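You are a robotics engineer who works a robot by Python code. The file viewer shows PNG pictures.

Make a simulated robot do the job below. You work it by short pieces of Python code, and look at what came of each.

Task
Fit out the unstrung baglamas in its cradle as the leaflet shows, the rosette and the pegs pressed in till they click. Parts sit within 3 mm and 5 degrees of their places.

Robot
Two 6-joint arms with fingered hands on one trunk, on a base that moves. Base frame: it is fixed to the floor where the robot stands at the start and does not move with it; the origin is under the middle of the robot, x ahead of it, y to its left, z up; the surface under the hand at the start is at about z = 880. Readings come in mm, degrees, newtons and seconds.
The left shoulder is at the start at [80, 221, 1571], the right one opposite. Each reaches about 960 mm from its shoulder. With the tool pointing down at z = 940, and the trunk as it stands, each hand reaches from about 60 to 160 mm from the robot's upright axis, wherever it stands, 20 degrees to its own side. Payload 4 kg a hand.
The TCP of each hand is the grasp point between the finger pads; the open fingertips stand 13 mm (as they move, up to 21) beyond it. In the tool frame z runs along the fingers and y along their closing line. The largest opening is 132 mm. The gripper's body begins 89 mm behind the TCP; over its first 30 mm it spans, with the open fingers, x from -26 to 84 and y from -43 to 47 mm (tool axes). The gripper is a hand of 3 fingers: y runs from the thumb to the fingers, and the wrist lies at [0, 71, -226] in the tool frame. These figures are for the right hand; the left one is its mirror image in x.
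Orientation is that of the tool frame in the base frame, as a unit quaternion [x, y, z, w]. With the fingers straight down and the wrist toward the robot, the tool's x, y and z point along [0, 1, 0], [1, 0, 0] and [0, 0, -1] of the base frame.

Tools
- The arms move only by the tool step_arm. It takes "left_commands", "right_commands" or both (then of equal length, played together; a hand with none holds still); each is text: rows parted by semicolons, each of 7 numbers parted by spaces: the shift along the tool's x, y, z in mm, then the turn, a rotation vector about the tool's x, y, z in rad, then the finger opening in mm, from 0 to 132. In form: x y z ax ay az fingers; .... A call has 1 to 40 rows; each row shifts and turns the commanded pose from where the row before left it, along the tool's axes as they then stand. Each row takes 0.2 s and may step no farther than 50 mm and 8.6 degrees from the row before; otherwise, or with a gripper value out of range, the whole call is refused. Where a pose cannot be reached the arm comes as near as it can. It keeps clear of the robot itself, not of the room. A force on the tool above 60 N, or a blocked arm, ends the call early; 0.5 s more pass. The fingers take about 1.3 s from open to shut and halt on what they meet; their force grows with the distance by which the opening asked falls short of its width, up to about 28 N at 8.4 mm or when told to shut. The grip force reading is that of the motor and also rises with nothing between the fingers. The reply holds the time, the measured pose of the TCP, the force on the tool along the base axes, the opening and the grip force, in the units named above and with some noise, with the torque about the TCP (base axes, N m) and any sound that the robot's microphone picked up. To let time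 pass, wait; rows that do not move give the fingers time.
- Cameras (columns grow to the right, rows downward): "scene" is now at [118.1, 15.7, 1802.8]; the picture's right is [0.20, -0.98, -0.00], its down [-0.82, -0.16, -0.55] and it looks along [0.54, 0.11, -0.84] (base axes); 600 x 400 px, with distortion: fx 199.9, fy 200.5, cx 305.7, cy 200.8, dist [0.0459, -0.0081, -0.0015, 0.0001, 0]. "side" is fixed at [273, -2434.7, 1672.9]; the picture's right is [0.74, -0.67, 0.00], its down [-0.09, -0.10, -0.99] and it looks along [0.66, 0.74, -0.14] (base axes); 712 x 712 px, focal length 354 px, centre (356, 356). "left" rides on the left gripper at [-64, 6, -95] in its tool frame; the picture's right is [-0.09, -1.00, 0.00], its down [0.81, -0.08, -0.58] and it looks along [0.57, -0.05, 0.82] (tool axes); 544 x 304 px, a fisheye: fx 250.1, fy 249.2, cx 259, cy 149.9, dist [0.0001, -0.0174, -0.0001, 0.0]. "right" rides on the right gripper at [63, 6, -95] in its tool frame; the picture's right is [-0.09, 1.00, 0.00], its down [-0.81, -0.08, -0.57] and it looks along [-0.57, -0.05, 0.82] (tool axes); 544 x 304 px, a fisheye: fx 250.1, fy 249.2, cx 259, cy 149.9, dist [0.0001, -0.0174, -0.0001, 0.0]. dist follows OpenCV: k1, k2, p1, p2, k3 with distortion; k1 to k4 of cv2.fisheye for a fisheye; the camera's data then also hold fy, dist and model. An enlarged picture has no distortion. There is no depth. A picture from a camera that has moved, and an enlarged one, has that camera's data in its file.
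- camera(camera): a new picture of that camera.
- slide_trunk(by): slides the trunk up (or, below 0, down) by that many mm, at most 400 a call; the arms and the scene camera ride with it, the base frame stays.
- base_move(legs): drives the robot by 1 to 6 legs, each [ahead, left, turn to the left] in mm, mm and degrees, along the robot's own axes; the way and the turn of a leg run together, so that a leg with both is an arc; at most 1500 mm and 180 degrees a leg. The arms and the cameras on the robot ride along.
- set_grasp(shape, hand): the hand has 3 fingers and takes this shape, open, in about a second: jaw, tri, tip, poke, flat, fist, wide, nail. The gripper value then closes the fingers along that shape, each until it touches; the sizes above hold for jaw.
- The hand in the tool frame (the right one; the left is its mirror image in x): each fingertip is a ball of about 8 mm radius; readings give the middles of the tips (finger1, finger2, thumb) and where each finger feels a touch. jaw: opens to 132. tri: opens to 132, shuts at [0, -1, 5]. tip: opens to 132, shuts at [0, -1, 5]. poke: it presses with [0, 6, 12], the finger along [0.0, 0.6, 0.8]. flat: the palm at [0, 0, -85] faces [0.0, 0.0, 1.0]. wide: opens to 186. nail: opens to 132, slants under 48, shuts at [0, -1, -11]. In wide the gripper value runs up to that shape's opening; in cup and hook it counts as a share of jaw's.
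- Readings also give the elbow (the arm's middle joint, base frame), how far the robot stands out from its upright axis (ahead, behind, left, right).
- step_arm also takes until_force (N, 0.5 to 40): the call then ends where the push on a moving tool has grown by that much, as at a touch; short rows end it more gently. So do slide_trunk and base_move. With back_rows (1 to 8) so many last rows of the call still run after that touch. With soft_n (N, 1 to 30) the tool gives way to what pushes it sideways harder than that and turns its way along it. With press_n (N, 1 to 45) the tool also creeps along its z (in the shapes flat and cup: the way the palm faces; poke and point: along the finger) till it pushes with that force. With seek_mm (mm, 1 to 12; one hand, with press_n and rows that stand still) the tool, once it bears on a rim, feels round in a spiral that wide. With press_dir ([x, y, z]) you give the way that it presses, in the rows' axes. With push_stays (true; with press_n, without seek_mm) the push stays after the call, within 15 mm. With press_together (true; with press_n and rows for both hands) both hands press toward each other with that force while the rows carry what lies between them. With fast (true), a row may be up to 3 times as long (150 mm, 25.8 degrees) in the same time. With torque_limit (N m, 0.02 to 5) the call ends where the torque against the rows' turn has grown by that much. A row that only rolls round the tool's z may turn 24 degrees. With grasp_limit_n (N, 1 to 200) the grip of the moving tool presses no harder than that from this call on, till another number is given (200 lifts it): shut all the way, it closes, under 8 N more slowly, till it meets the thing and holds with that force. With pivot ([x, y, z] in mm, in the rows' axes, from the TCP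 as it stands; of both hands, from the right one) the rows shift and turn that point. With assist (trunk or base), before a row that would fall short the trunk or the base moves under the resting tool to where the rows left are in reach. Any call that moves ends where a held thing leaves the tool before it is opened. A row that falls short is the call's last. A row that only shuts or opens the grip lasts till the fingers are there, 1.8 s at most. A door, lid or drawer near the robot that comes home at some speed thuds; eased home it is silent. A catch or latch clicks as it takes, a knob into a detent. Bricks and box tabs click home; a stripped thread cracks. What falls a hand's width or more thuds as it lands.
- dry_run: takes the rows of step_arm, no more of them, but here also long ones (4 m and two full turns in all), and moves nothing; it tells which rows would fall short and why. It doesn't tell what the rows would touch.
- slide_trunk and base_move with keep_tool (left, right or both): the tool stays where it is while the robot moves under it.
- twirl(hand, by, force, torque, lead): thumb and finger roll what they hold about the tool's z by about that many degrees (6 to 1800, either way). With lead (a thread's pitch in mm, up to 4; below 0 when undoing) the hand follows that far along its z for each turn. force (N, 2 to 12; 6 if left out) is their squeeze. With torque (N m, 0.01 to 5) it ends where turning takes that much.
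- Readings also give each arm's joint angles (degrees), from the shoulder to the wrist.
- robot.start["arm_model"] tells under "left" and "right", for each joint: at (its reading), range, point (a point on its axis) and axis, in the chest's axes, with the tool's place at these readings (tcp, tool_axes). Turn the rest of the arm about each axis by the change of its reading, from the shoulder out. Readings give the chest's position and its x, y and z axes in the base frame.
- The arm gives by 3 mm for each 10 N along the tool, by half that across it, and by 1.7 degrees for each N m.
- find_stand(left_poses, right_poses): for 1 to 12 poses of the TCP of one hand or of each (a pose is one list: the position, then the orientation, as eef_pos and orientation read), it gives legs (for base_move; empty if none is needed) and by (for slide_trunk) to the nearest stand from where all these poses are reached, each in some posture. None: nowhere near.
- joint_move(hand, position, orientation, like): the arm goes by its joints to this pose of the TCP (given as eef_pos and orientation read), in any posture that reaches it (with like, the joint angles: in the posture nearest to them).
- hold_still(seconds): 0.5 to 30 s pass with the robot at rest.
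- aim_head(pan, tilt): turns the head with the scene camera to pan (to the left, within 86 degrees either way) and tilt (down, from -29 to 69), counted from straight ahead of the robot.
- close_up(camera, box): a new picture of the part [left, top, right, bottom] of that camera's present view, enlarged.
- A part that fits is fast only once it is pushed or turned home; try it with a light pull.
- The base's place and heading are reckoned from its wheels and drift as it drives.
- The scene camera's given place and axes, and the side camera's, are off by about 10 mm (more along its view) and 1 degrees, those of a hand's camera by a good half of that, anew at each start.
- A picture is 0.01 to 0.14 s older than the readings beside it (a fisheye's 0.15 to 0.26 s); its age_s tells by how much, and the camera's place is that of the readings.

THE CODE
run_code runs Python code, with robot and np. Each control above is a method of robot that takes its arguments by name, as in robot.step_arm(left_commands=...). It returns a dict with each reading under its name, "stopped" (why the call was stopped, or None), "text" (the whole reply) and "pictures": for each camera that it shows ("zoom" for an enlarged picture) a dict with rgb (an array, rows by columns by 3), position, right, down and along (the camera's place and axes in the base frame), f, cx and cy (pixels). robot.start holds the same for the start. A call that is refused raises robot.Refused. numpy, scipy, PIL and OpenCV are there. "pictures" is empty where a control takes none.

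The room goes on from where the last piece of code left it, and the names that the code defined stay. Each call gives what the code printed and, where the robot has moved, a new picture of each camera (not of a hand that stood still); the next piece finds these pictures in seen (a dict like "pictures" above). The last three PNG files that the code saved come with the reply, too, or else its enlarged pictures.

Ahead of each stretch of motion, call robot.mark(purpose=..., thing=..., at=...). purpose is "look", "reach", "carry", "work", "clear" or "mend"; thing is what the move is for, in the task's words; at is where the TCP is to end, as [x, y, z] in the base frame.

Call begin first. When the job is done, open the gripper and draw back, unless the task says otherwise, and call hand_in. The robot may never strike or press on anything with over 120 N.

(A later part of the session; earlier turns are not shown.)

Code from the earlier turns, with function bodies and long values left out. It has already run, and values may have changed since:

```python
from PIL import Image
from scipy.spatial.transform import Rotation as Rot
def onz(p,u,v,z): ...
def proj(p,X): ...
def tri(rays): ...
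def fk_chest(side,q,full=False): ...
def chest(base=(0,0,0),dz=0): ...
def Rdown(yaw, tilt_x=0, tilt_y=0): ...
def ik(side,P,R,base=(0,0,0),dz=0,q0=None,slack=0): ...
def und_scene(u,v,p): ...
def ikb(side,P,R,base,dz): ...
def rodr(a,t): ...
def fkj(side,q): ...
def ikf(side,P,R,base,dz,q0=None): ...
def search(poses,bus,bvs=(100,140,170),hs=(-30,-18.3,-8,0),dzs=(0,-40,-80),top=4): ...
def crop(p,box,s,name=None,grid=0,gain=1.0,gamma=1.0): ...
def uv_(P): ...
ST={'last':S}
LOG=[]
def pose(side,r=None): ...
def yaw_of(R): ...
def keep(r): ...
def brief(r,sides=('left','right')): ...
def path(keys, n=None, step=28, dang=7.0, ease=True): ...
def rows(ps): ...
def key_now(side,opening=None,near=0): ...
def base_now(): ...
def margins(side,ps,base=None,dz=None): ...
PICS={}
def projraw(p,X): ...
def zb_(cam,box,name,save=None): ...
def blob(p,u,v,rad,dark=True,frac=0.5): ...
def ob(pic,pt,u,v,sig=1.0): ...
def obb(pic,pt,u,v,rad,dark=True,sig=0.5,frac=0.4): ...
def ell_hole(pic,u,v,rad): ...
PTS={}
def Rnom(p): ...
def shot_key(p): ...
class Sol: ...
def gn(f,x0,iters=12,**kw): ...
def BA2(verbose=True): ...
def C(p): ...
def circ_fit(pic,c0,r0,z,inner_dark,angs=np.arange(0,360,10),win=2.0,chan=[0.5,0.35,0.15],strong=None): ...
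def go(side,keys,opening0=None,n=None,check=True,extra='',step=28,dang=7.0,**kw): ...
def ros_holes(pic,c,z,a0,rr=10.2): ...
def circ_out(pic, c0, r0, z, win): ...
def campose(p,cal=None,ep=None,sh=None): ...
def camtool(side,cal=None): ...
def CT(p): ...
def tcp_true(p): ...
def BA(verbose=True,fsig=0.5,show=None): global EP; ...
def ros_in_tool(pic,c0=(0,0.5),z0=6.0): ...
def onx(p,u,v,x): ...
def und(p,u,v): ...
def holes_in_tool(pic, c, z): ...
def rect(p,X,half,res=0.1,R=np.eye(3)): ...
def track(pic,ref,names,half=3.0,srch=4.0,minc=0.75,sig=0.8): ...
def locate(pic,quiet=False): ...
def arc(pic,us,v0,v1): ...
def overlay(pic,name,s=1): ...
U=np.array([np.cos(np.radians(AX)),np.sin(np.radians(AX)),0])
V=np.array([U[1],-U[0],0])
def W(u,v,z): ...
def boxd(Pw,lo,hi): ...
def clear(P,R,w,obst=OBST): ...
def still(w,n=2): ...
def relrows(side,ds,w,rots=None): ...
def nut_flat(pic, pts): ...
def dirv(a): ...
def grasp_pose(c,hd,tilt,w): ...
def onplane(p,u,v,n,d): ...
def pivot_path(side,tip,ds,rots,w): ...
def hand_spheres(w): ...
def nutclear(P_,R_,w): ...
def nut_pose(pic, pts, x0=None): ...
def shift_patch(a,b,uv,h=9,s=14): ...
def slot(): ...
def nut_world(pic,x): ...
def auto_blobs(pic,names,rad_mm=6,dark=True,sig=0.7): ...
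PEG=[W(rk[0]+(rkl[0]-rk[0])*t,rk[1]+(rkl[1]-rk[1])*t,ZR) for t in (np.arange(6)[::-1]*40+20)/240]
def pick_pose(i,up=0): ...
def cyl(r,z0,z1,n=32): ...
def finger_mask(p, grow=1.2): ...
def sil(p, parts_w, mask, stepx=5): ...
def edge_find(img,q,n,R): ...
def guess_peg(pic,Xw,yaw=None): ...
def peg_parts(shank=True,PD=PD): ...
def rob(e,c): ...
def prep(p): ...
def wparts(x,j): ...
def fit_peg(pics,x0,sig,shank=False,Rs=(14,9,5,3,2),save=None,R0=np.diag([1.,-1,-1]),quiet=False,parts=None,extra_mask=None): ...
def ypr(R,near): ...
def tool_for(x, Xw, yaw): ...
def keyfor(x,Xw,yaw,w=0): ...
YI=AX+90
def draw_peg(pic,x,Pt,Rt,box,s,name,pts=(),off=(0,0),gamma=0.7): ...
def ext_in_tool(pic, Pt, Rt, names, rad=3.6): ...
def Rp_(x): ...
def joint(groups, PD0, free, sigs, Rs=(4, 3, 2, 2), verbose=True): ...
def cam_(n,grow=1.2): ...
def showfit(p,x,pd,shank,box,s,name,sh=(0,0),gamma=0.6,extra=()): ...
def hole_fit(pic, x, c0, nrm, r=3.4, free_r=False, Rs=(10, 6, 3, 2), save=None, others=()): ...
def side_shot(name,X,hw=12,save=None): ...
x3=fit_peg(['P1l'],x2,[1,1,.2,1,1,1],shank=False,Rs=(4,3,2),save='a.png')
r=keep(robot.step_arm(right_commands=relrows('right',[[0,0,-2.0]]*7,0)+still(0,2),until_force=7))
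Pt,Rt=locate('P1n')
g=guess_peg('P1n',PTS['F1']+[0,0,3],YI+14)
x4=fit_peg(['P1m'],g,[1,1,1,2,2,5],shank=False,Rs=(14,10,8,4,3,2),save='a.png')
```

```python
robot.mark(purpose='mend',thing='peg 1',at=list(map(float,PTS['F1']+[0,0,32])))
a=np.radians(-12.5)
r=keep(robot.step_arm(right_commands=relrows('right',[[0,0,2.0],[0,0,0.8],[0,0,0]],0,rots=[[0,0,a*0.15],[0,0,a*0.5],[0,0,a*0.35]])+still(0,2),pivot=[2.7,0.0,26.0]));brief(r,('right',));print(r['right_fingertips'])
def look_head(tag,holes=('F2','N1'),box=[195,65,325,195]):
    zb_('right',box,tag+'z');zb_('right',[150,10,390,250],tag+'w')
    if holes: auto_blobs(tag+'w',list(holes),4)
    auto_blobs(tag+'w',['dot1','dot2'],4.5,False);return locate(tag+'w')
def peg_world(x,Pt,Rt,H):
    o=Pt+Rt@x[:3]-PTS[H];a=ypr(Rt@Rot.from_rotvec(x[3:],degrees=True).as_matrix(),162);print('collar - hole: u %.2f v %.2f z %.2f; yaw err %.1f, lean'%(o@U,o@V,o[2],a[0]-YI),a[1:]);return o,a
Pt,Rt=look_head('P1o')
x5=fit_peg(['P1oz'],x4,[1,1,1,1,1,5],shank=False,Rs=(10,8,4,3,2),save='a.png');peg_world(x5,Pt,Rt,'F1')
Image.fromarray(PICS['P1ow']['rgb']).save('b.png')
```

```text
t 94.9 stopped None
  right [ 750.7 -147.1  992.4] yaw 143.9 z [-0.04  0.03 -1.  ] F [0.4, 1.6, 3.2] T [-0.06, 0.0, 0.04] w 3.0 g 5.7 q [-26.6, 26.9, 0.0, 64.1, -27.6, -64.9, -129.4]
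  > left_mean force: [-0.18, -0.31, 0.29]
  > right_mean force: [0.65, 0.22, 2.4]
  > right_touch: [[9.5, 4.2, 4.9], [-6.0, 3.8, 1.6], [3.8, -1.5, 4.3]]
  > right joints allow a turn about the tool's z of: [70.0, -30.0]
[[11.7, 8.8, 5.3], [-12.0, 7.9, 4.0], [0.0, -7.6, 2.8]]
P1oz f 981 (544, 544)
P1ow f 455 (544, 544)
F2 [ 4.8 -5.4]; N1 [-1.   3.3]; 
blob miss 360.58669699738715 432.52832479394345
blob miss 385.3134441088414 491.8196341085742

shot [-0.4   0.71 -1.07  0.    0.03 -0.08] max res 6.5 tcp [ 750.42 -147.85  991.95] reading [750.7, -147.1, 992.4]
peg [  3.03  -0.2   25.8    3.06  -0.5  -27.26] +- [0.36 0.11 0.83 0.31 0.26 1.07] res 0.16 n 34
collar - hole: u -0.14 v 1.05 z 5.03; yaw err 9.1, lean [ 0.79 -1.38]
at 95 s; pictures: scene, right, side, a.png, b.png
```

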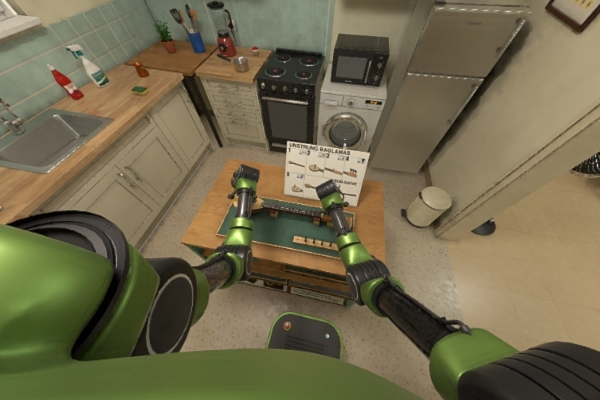

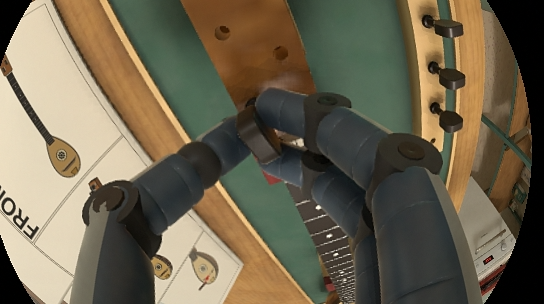

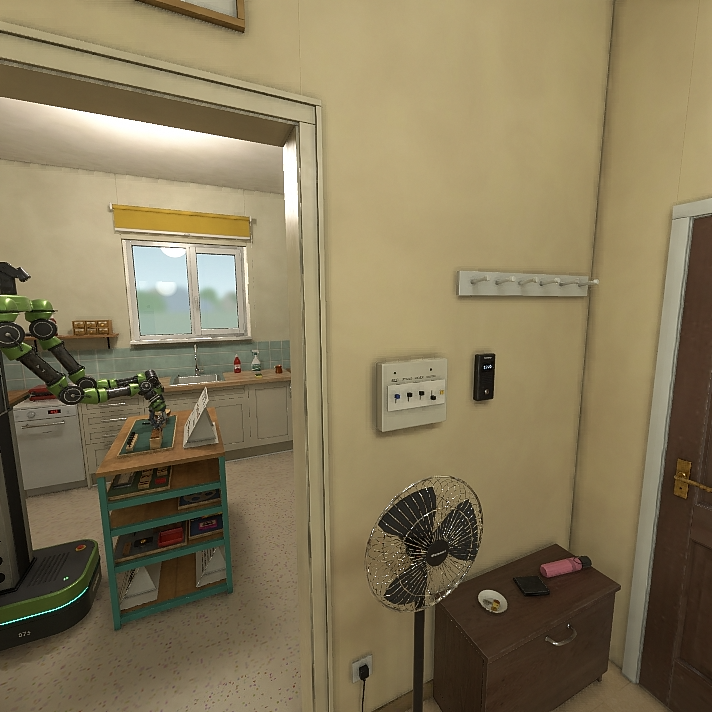

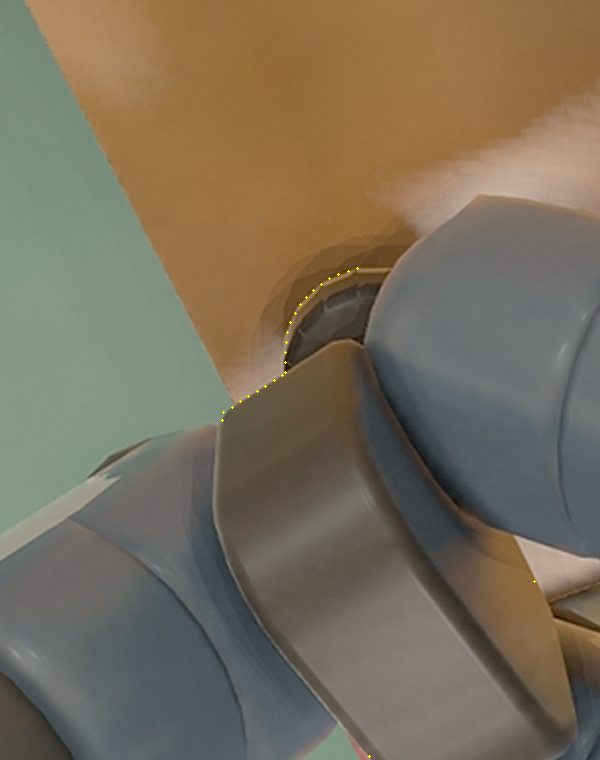

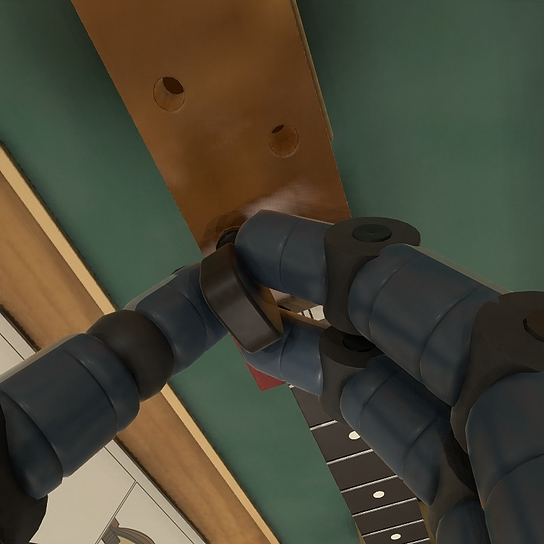

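```python
def about_rows(side,p_now,p_goal,Rgoal,fr,ws,Rnow=None,frz=None):
    # rows that bring a fixed point (p_now in the tool frame) to p_goal in the tool frame while the tool turns to Rgoal
    R0=pose(side)[1] if Rnow is None else Rnow;X=R0@np.array(p_now,float);rv=Rot.from_matrix(Rgoal@R0.T).as_rotvec();ps=[(np.zeros(3),R0,0)]
    frz=fr if frz is None else frz
    for f,fz,w in zip(fr,frz,ws):
        R=Rot.from_rotvec(rv*f).as_matrix()@R0;p=np.array(p_now)+(np.array(p_goal)-p_now)*np.array([f,f,fz]);ps.append((X-R@p,R,w))
    return rows(ps)
txt=about_rows('right',x5[:3],[-0.3,-1.9,31.5],Rdown(167,-2.5,0),[0,0.2,0.5,0.8,1],[17]*5)
r=keep(robot.step_arm(right_commands=txt+still(17,2)));brief(r,('right',));print(r['right_fingertips']);ST['open_right']=17
Pt,Rt=look_head('P1p')
g=guess_peg('P1pw',PTS['F1']+[0,0,4.3],YI+9);print(g)
x6=fit_peg(['P1pz'],g,[1,1,.7,1.5,1.5,5],shank=False,Rs=(14,10,8,4,3,2),save='a.png');peg_world(x6,Pt,Rt,'F1')
side_shot('P1s5',PTS['F1']+[0,0,20],8);crop(PICS['P1s5'],[300,300,460,470],4,'b.png',grid=10,gamma=0.7);
```

```text
t 97.3 stopped None
  right [ 747.  -150.1  997.1] yaw 166.8 z [-0.04  0.01 -1.  ] F [-0.2, 0.6, -0.2] T [0.01, 0.01, -0.01] w 17.4 g 0.0 q [-24.5, 24.0, 0.0, 69.7, -13.6, -58.4, -157.2]
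  > left_mean force: [-0.54, 0.11, 0.24]
  > right_mean force: [0.09, 0.18, 0.13]
  > right joints allow a turn about the tool's z of: [90.0, -10.0]
[[12.5, 15.3, 5.8], [-12.0, 16.6, 4.3], [0.4, -17.4, 4.0]]
P1pz f 981 (544, 544)
P1pw f 455 (544, 544)
F2 [-1.6 -4.6]; N1 [-0.3  0.3]; 
dot1 [ 2.1 -0.9]; dot2 [ 2.8 -0.9]; 
shot [ 0.17  0.34  0.61 -0.04 -0.12  0.23] max res 4.4 tcp [ 746.47 -148.75  996.39] reading [747.0, -150.1, 997.1]
[ 0.21 -1.95 30.91  2.62  0.1  -4.49]
peg [-0.52 -1.68 30.96  3.01 -0.28 -5.51] +- [0.18 0.05 0.44 0.11 0.42 0.24] res 0.2 n 135
collar - hole: u 0.71 v -0.33 z 4.27; yaw err 10.0, lean [ 0.41 -0.39]
P1s5 f 5661 (712, 712)
at 97 s; pictures: scene, right, side, a.png, b.png
```

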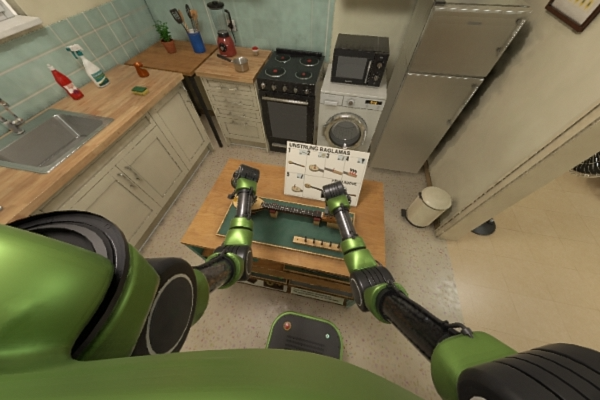

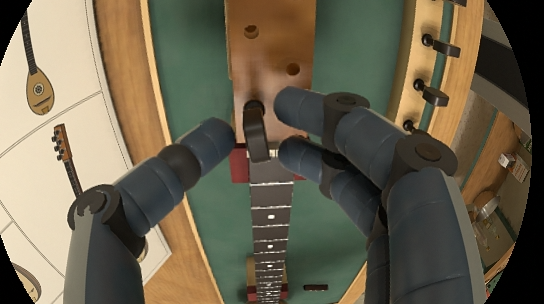

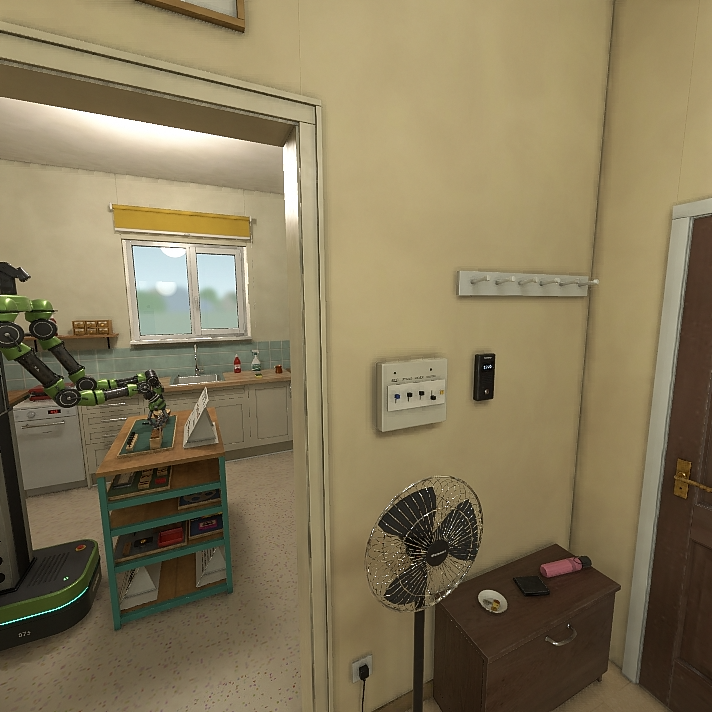

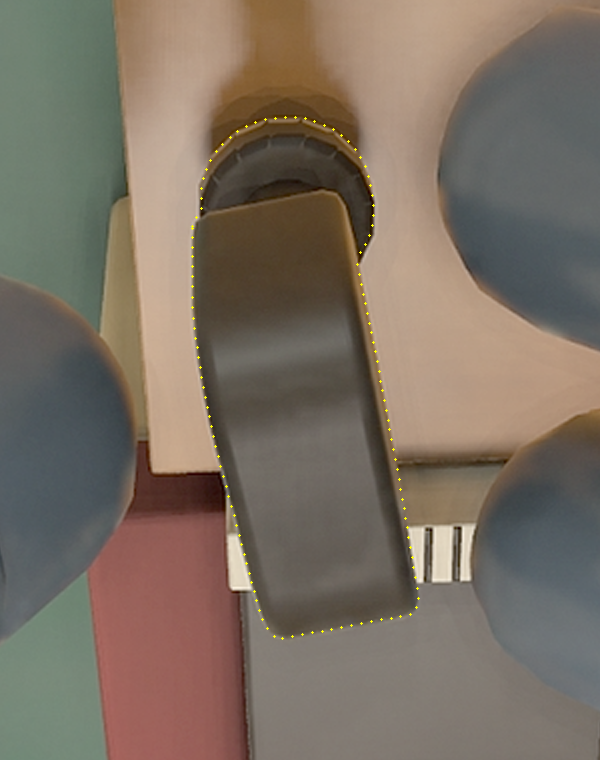

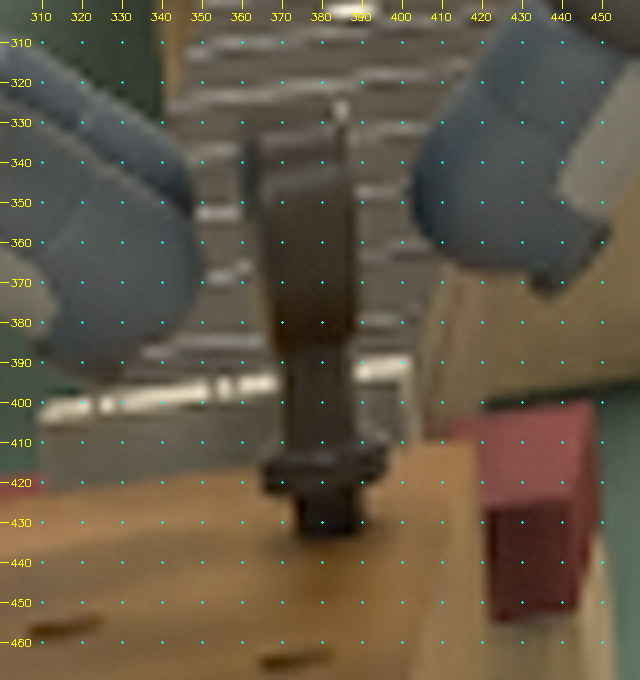

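```python
r=keep(robot.step_arm(right_commands='0 0 0 0 0 0 10; 0 0 0 0 0 0 5; 0 0 0 0 0 0 5; 0 0 0 0 0 0 5',grasp_limit_n=10));brief(r,('right',));print(r['right_fingertips']);ST['open_right']=5
Pt,Rt=look_head('P1q')
x7=fit_peg(['P1qz'],x6,[.7,.7,.4,1,1,5],shank=False,Rs=(14,10,8,4,3,2),save='a.png');peg_world(x7,Pt,Rt,'F1')
```

```text
t 99.2 stopped None
  right [ 746.8 -150.   996.9] yaw 166.7 z [-0.05  0.01 -1.  ] F [0.5, 0.8, -0.3] T [0.03, 0.01, 0.02] w 7.2 g 9.0 q [-24.5, 24.0, 0.0, 69.6, -13.6, -58.4, -157.1]
  > left_mean force: [-0.04, -0.03, 0.2]
  > right_mean force: [-0.07, 0.09, -0.13]
  > right_touch: [[10.9, 4.2, 4.4], [-9.5, 5.0, 5.5], [1.5, -3.8, 3.0]]
  > right joints allow a turn about the tool's z of: [90.0, -10.0]
[[12.0, 9.0, 5.9], [-12.2, 11.4, 5.1], [0.1, -10.7, 3.1]]
P1qz f 981 (544, 544)
P1qw f 455 (544, 544)
F2 [-0.3 -5.3]; N1 [0.7 0.5]; 
dot1 [ 0.4 -0.6]; dot2 [ 0.5 -0.6]; 
shot [-0.    0.33  0.84 -0.04 -0.02  0.01] max res 4.7 tcp [ 746.33 -148.56  995.97] reading [746.8, -150.0, 996.9]
peg [-0.78 -2.3  30.99  3.24  0.03 -4.76] +- [0.18 0.12 0.31 0.2  0.35 0.34] res 0.14 n 64
collar - hole: u 1.20 v 0.06 z 3.79; yaw err 9.4, lean [ 0.61 -0.12]
at 99 s; pictures: scene, right, side, a.png
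```

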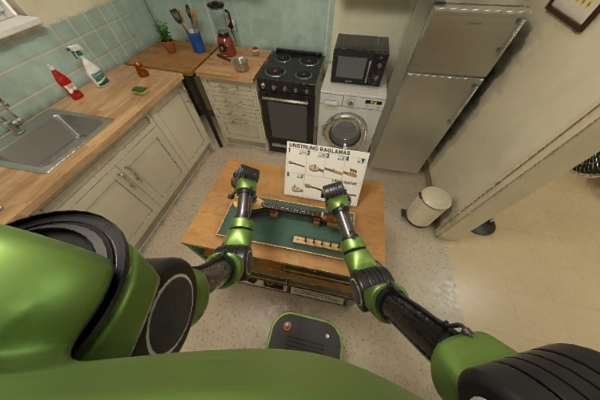

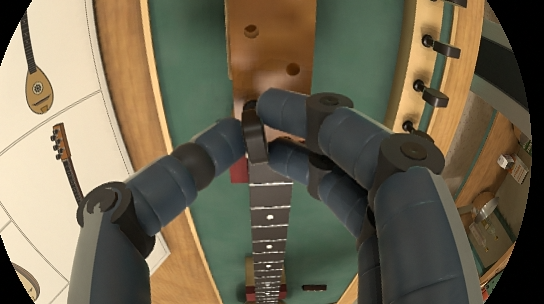

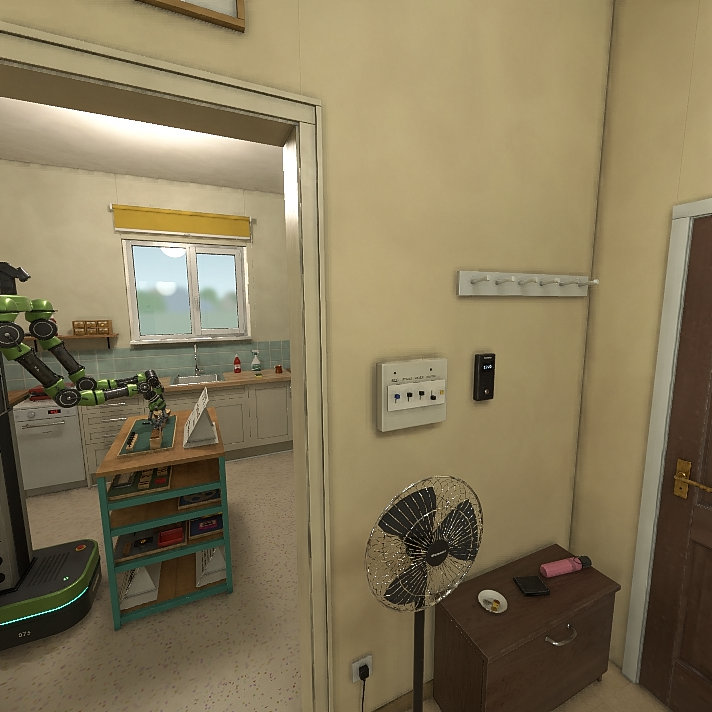

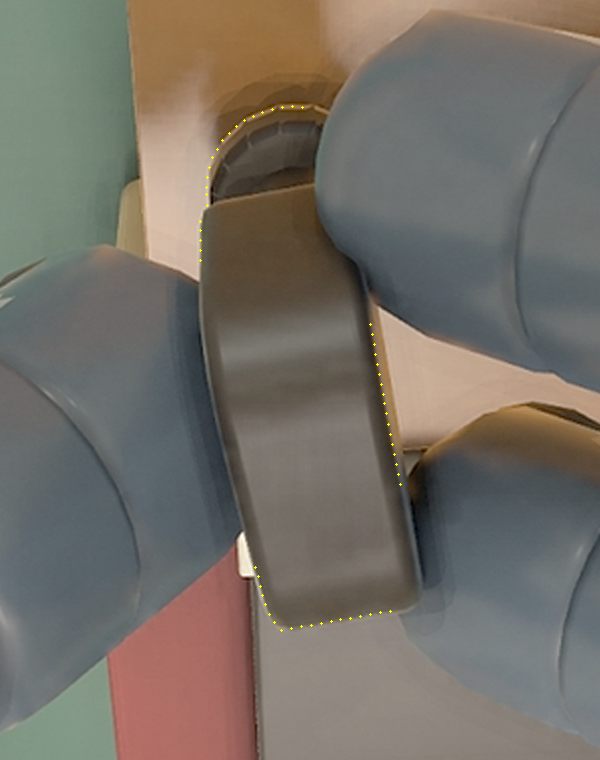

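```python
a=np.radians(-9.6)
r=keep(robot.step_arm(right_commands=relrows('right',[[0,0,0]]*3,5,rots=[[0,0,a*0.3],[0,0,a*0.45],[0,0,a*0.25]])+still(5,2),pivot=[-0.7,-2.3,35.0]));brief(r,('right',));print(r['right_fingertips'])
Pt,Rt=look_head('P1r')
x8=fit_peg(['P1rz'],x7,[.7,.7,.4,1,1,5],shank=False,Rs=(14,10,8,4,3,2),save='a.png');peg_world(x8,Pt,Rt,'F1')
```

```text
t 100.5 stopped None
  right [ 745.8 -149.1  998.1] yaw 157.4 z [-0.04  0.02 -1.  ] F [-0.2, 1.5, 0.4] T [0.01, 0.01, 0.0] w 6.8 g 5.6 q [-25.5, 24.2, 0.0, 69.3, -20.1, -60.9, -145.7]
  > left_mean force: [0.24, 0.17, -0.02]
  > right_mean force: [0.58, 0.19, 0.26]
  > right_touch: [[10.5, 2.9, 4.6], [-10.0, 4.6, 4.0], [1.0, -4.0, 4.3]]
  > right joints allow a turn about the tool's z of: [90.0, -20.0]
[[12.0, 9.0, 5.9], [-12.2, 11.4, 5.1], [0.1, -10.7, 3.1]]
P1rz f 981 (544, 544)
P1rw f 455 (544, 544)
F2 [ 2.2 -4.9]; N1 [0.5 1. ]; 
dot1 [-0.2  1.1]; dot2 [-0.1  1.2]; 
shot [-0.24  0.03  0.91  0.02  0.06 -0.13] max res 4.1 tcp [ 745.51 -149.08  996.79] reading [745.8, -149.1, 998.1]
peg [-0.9  -2.53 31.1   3.26 -0.57 -5.48] +- [0.16 0.07 0.34 0.19 0.38 0.36] res 0.16 n 63
collar - hole: u 0.45 v -0.01 z 4.50; yaw err 1.0, lean [ 1.01 -0.78]
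at 101 s; pictures: scene, right, side, a.png
```

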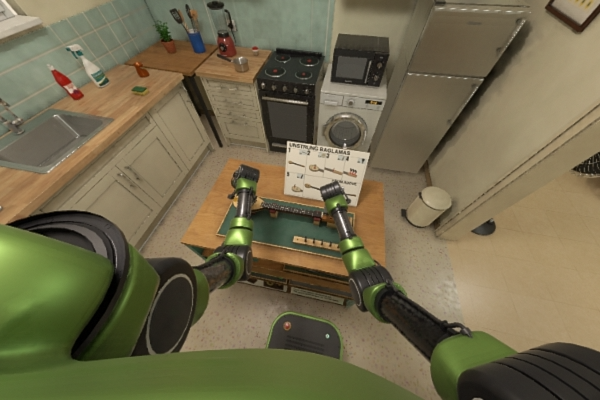

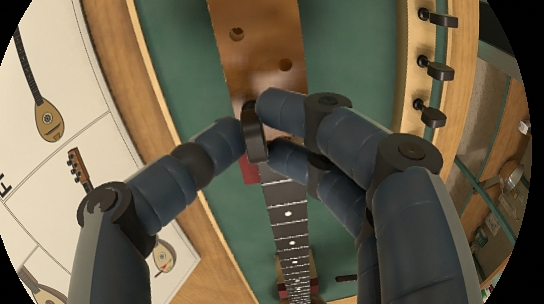

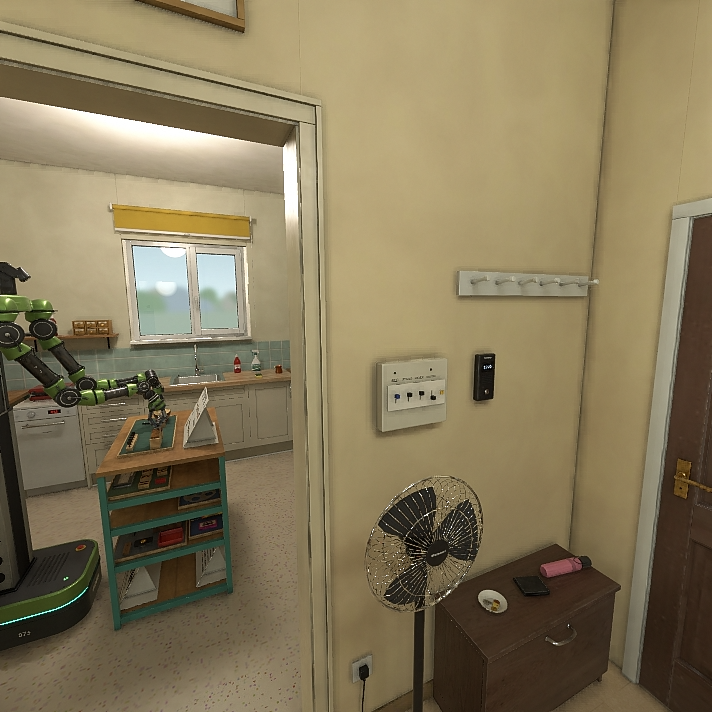

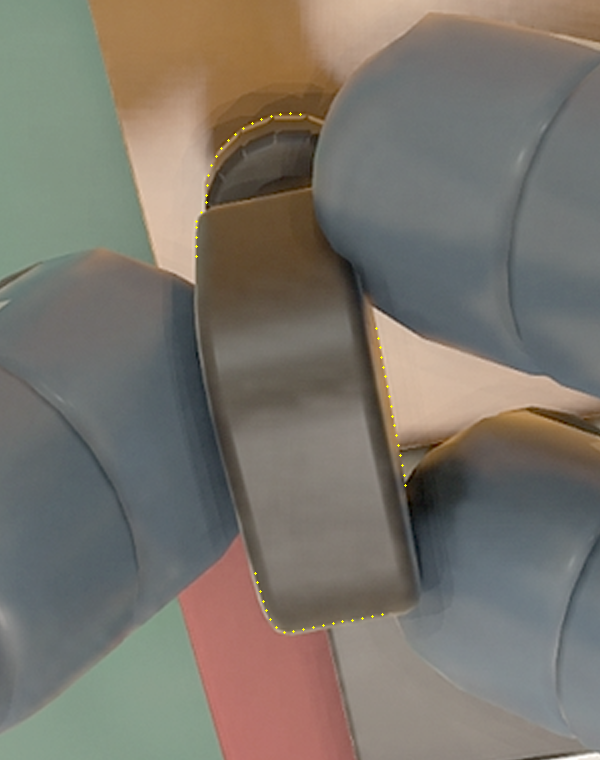

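```python
robot.mark(purpose='reach',thing='peg 1',at=list(map(float,PTS['F1']+[0,0,4.3+35.6+18])))
txt=about_rows('right',x8[:3],[0,0.5,53.5],Rdown(YI,0,0),[0,0.15,0.6,1,1,1],[14,14,14,14,0,0],frz=[0,0.3,0.72,1,1,1])
r=keep(robot.step_arm(right_commands=txt+still(0,1),grasp_limit_n=200));brief(r,('right',));print(r['right_fingertips']);ST['open_right']=0
Pt,Rt=look_head('P1t',box=[195,45,325,175])
g=guess_peg('P1tw',PTS['F1']+[0,0,4.3],YI+1);print(g)
x9=fit_peg(['P1tz'],g,[1,1,.7,1,1,3],shank=False,Rs=(10,8,4,3,2),save='a.png');peg_world(x9,Pt,Rt,'F1')
side_shot('P1s6',PTS['F1']+[0,0,20],8);crop(PICS['P1s6'],[290,240,470,450],4,'b.png',grid=10,gamma=0.7);
```

```text
t 103.8 stopped None
  right [ 748.3 -149.8 1019.6] yaw 162.2 z [-0.01 -0.   -1.  ] F [0.1, 0.2, 0.8] T [0.02, -0.02, 0.03] w 0.2 g 27.9 q [-25.5, 23.0, 0.0, 74.5, -17.9, -61.6, -151.6]
  > left_mean force: [-0.19, 0.12, -0.17]
  > right_mean force: [0.26, -0.03, -0.03]
  > right joints allow a turn about the tool's z of: [110.0, -10.0]
[[12.4, 2.5, 4.0], [-12.0, 1.7, 3.8], [0.3, -1.1, 0.4]]
P1tz f 958 (544, 544)
P1tw f 455 (544, 544)
F2 [-0.2 -2.5]; N1 [-1.2  1.9]; 
dot1 [-0.9 -0.8]; dot2 [-0.7 -1. ]; 
shot [ 0.17  0.23 -0.09 -0.03  0.03 -0.04] max res 3.9 tcp [ 748.   -148.75 1019.61] reading [748.3, -149.8, 1019.6]
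[ 0.49  0.66 54.2   0.26 -0.17 -0.89]
peg [ 0.    0.67 54.11  0.26 -0.14 -0.97] +- [0.25 0.15 0.68 1.   1.   2.92] res 0.13 n 18
collar - hole: u 0.49 v -0.02 z 4.39; yaw err 1.1, lean [0.   0.03]
P1s6 f 5661 (712, 712)
at 105 s; pictures: scene, right, side, a.png, b.png
```

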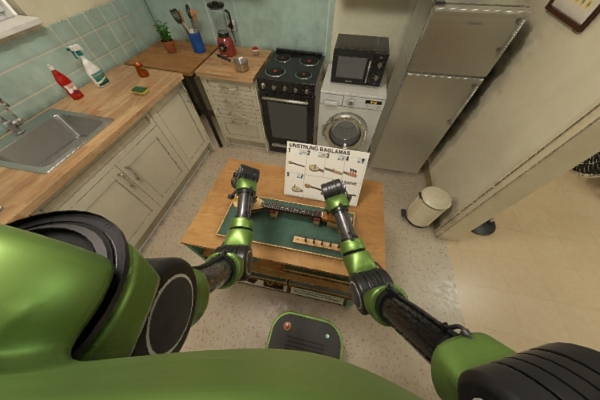

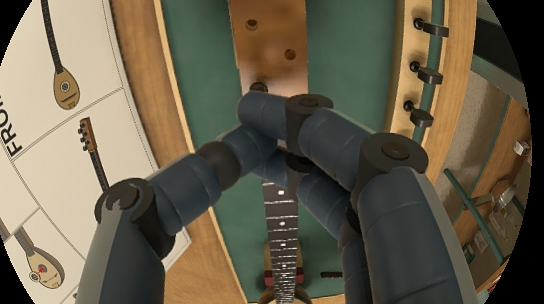

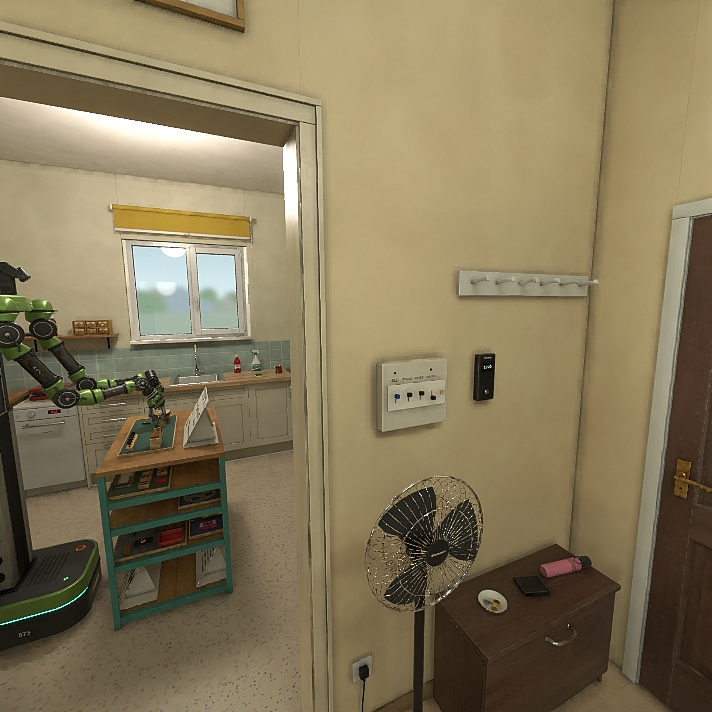

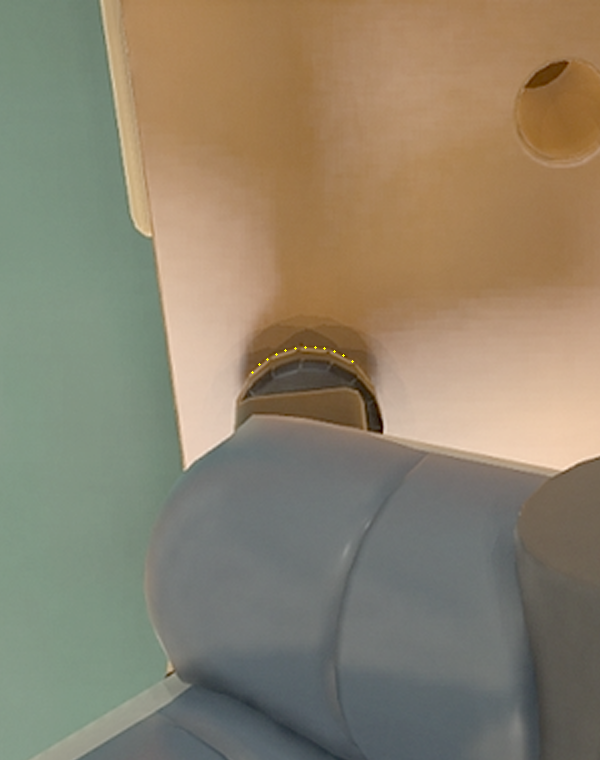

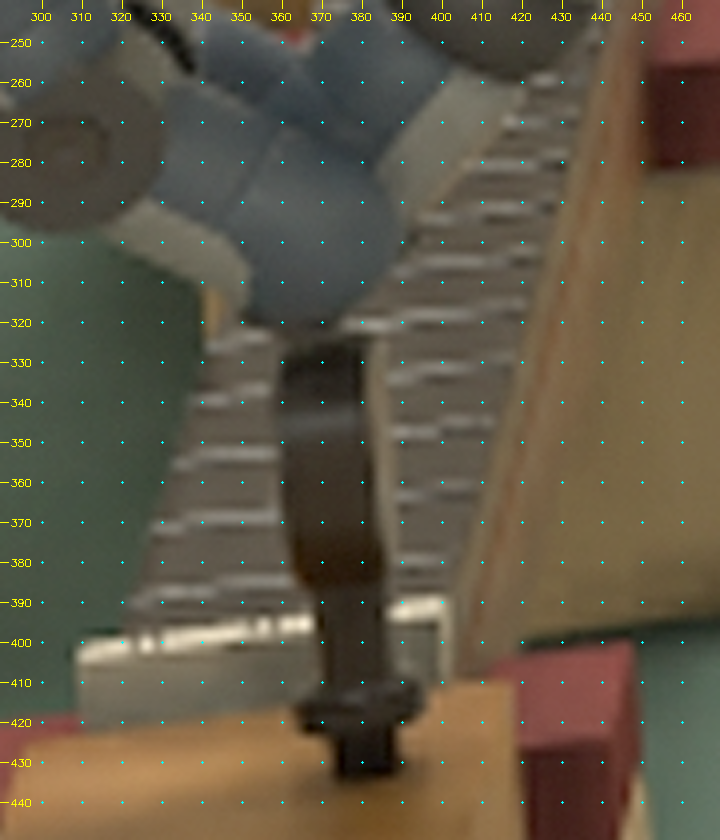

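```python
robot.mark(purpose='work',thing='peg 1',at=list(map(float,PTS['F1']+[0,0,35.6+9])))
r=keep(robot.step_arm(right_commands='; '.join(['0 0 0 0 0 0 0']*9),press_n=15));brief(r,('right',));print(r['right_fingertips'])
Pt,Rt=look_head('P1u',box=[195,45,325,175]);Image.fromarray(PICS['P1uz']['rgb']).save('a.png')
side_shot('P1s7',PTS['F1']+[0,0,20],8);crop(PICS['P1s7'],[290,240,470,450],4,'b.png',grid=10,gamma=0.7);
```

```text
t 106.8 stopped None
  right [ 748.7 -149.5 1009. ] yaw 162.0 z [ 0.  0. -1.] F [-0.7, -0.5, 14.0] T [-0.02, 0.01, -0.02] w 0.2 g 28.1 q [-25.4, 23.2, 0.0, 72.0, -18.4, -59.1, -150.7]
  > left_mean force: [0.2, -0.08, 0.2]
  > right_mean force: [-0.76, -0.49, 8.72]
  > right joints allow a turn about the tool's z of: [100.0, -10.0]
  > heard: snap
[[12.3, 1.2, 2.5], [-12.6, 0.4, 2.4], [-0.8, 1.2, -0.3]]
P1uz f 958 (544, 544)
P1uw f 455 (544, 544)
F2 [ 1.8 -6.1]; N1 [ 1.  -0.4]; 
dot1 [ 0.3 -0.7]; dot2 [ 0.3 -0.5]; 
shot [-0.29  0.44  0.85 -0.02  0.03 -0.07] max res 3.5 tcp [ 749.   -148.58 1007.95] reading [748.7, -149.5, 1009.0]
P1s7 f 5661 (712, 712)
at 107 s; pictures: scene, right, side, a.png, b.png
```

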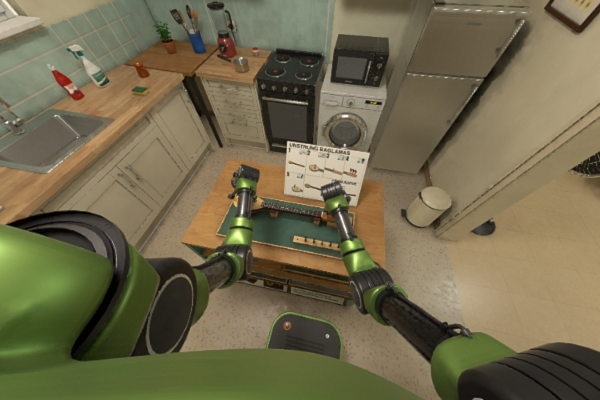

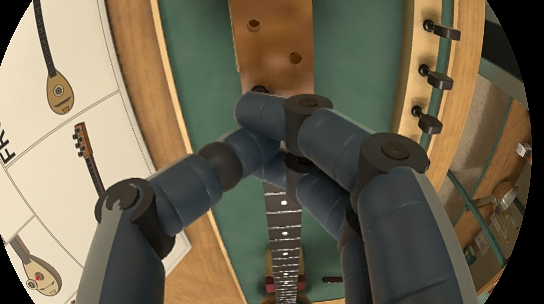

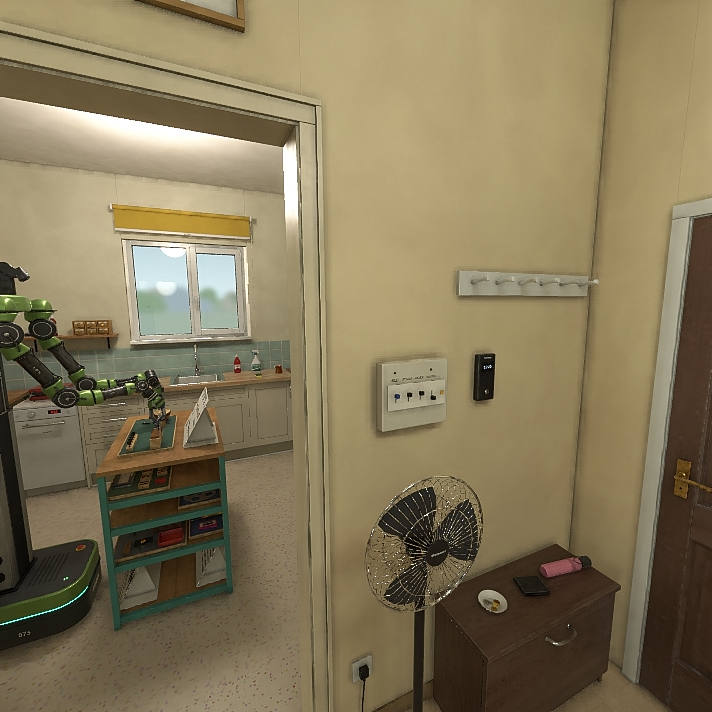

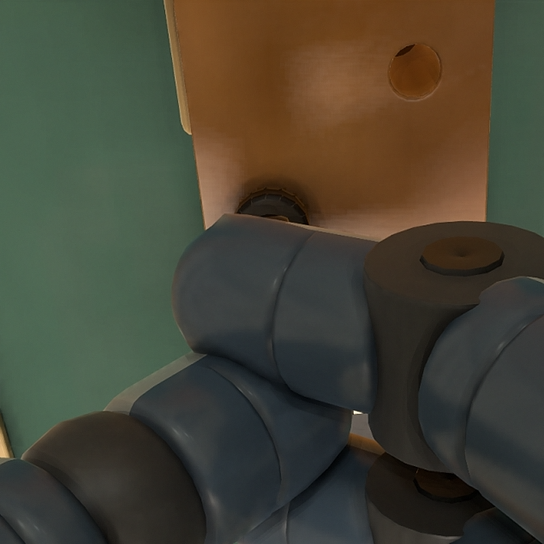

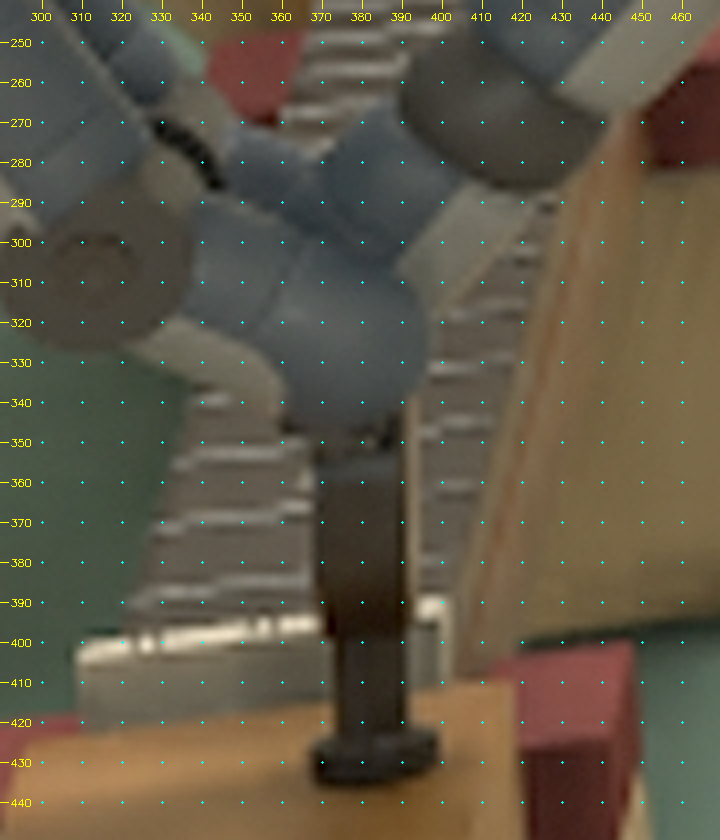

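```python
robot.mark(purpose='clear',thing='peg 1',at=list(map(float,PTS['F1']+[0,0,62])))
r=keep(robot.step_arm(right_commands=relrows('right',[[0,0,7],[0,0,10],[0,0,4]],[0,0,15])+still(15,2)));brief(r,('right',));print(r['right_fingertips']);ST['open_right']=15
Pt,Rt=look_head('P1v',box=[195,45,325,175])
g=guess_peg('P1vw',PTS['F1'],YI+1);print(g)
x9=fit_peg(['P1vz'],g,[1,1,.7,3,3,3],shank=False,Rs=(14,10,8,4,3,2),save='a.png');peg_world(x9,Pt,Rt,'F1')
side_shot('P1s8',PTS['F1']+[0,0,20],8);crop(PICS['P1s8'],[290,240,470,450],4,'b.png',grid=10,gamma=0.7);
```

```text
t 108.2 stopped None
  right [ 748.6 -148.  1022.8] yaw 162.0 z [-0.01  0.   -1.  ] F [0.4, -0.3, 0.4] T [0.0, -0.01, 0.03] w 14.4 g 0.0 q [-25.6, 23.0, 0.0, 74.8, -17.9, -61.9, -151.6]
  > left_mean force: [-0.22, 0.21, -0.19]
  > right_mean force: [-0.06, 0.16, -0.26]
  > right joints allow a turn about the tool's z of: [110.0, -10.0]
[[12.2, 15.6, 4.8], [-11.2, 16.2, 4.5], [-0.1, -15.7, 4.0]]
P1vz f 958 (544, 544)
P1vw f 455 (544, 544)
F2 [-0.1 -1.6]; N1 [-1.  3.]; 
dot1 [-1.   1.3]; dot2 [-0.8  1.3]; 
shot [ 0.18 -0.36  0.54  0.01  0.04 -0.07] max res 3.3 tcp [ 747.7  -147.89 1021.02] reading [748.6, -148.0, 1022.8]
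[ 1.29  0.03 59.91  0.32 -0.09 -0.9 ]
peg [ 0.73 -0.16 59.87 -0.61  0.03 -1.56] +- [0.21 0.06 0.58 0.16 0.37 0.3 ] res 0.13 n 105
collar - hole: u 0.56 v 0.18 z 0.03; yaw err 1.7, lean [-0.93  0.1 ]
P1s8 f 5661 (712, 712)
at 108 s; pictures: scene, right, side, a.png, b.png
```

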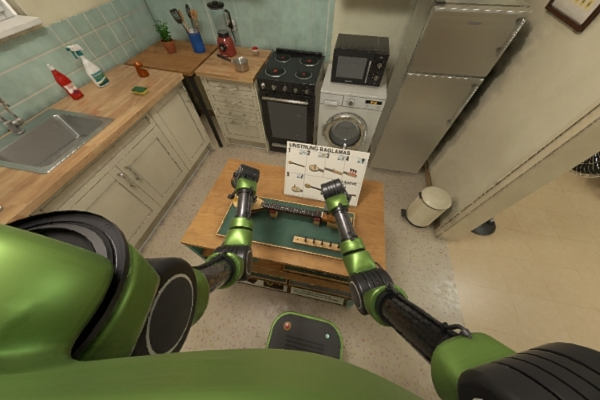

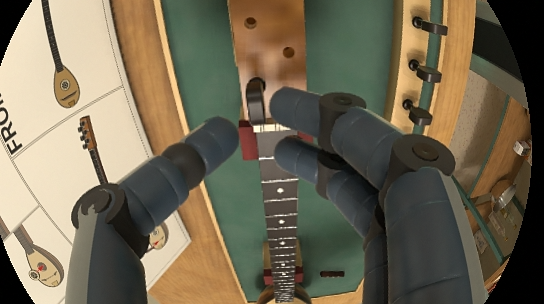

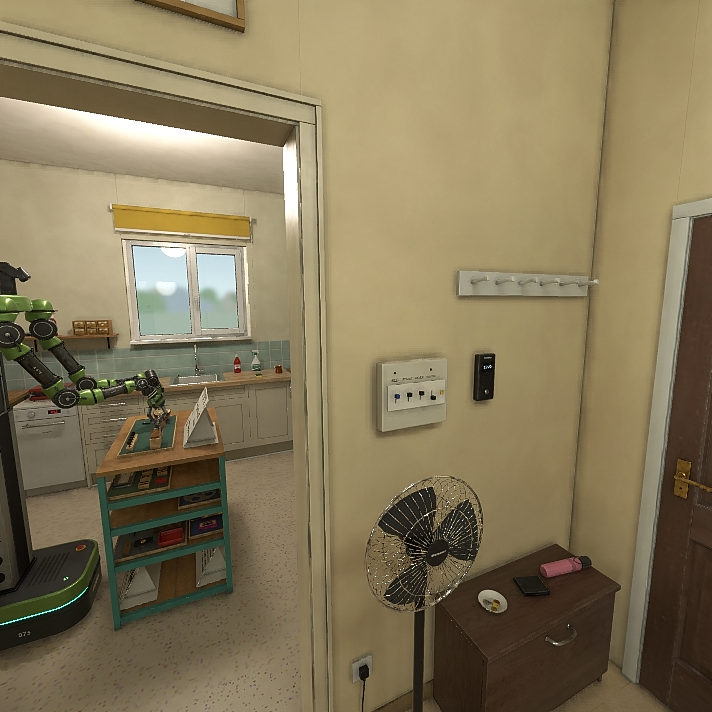

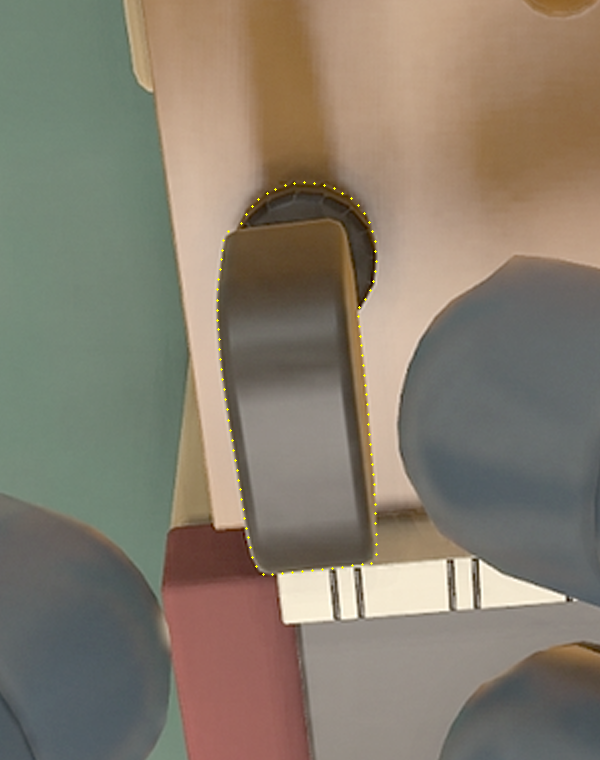

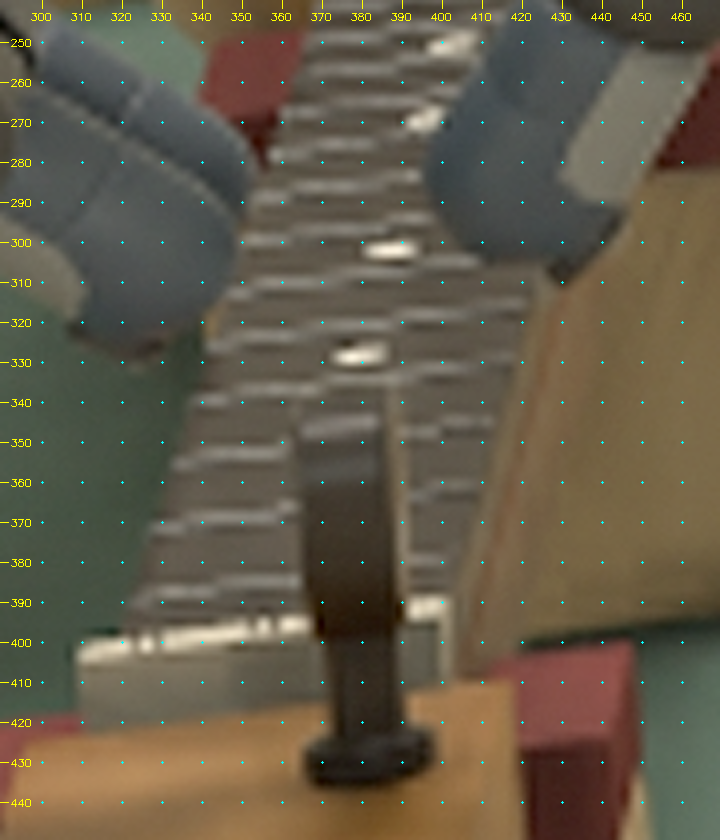

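```python
for n,x0 in (('P1d',[-2.3,-1.5,52,2.4,-0.4,0.4]),('P1e',[2.2,-3.4,32,2.4,-0.4,0.4])):
    x=fit_peg([n],x0,[2,2,2,.3,.3,2],Rs=(6,4,3,2),save=n+'.png');P,R=tcp_true(n);print(P,P+R@x[:3]-PEG[0],uv_(P+R@x[:3]))
```

```text
peg [-3.64 -1.5  54.3   2.43 -1.09  0.35] +- [0.15 0.05 0.34 0.08 0.21 0.19] res 0.3 n 140
[649.04  11.67 962.49] [ 0.79 -0.44 -0.48] [211.49 617.35 908.15]
peg [ 0.59 -3.54 34.76  2.53 -1.02  0.29] +- [0.14 0.05 0.28 0.09 0.22 0.2 ] res 0.32 n 124
[652.56  11.66 942.77] [-0.41 -1.89 -0.74] [209.74 616.65 907.89]
at 108 s; pictures: P1d.png, P1e.png
```

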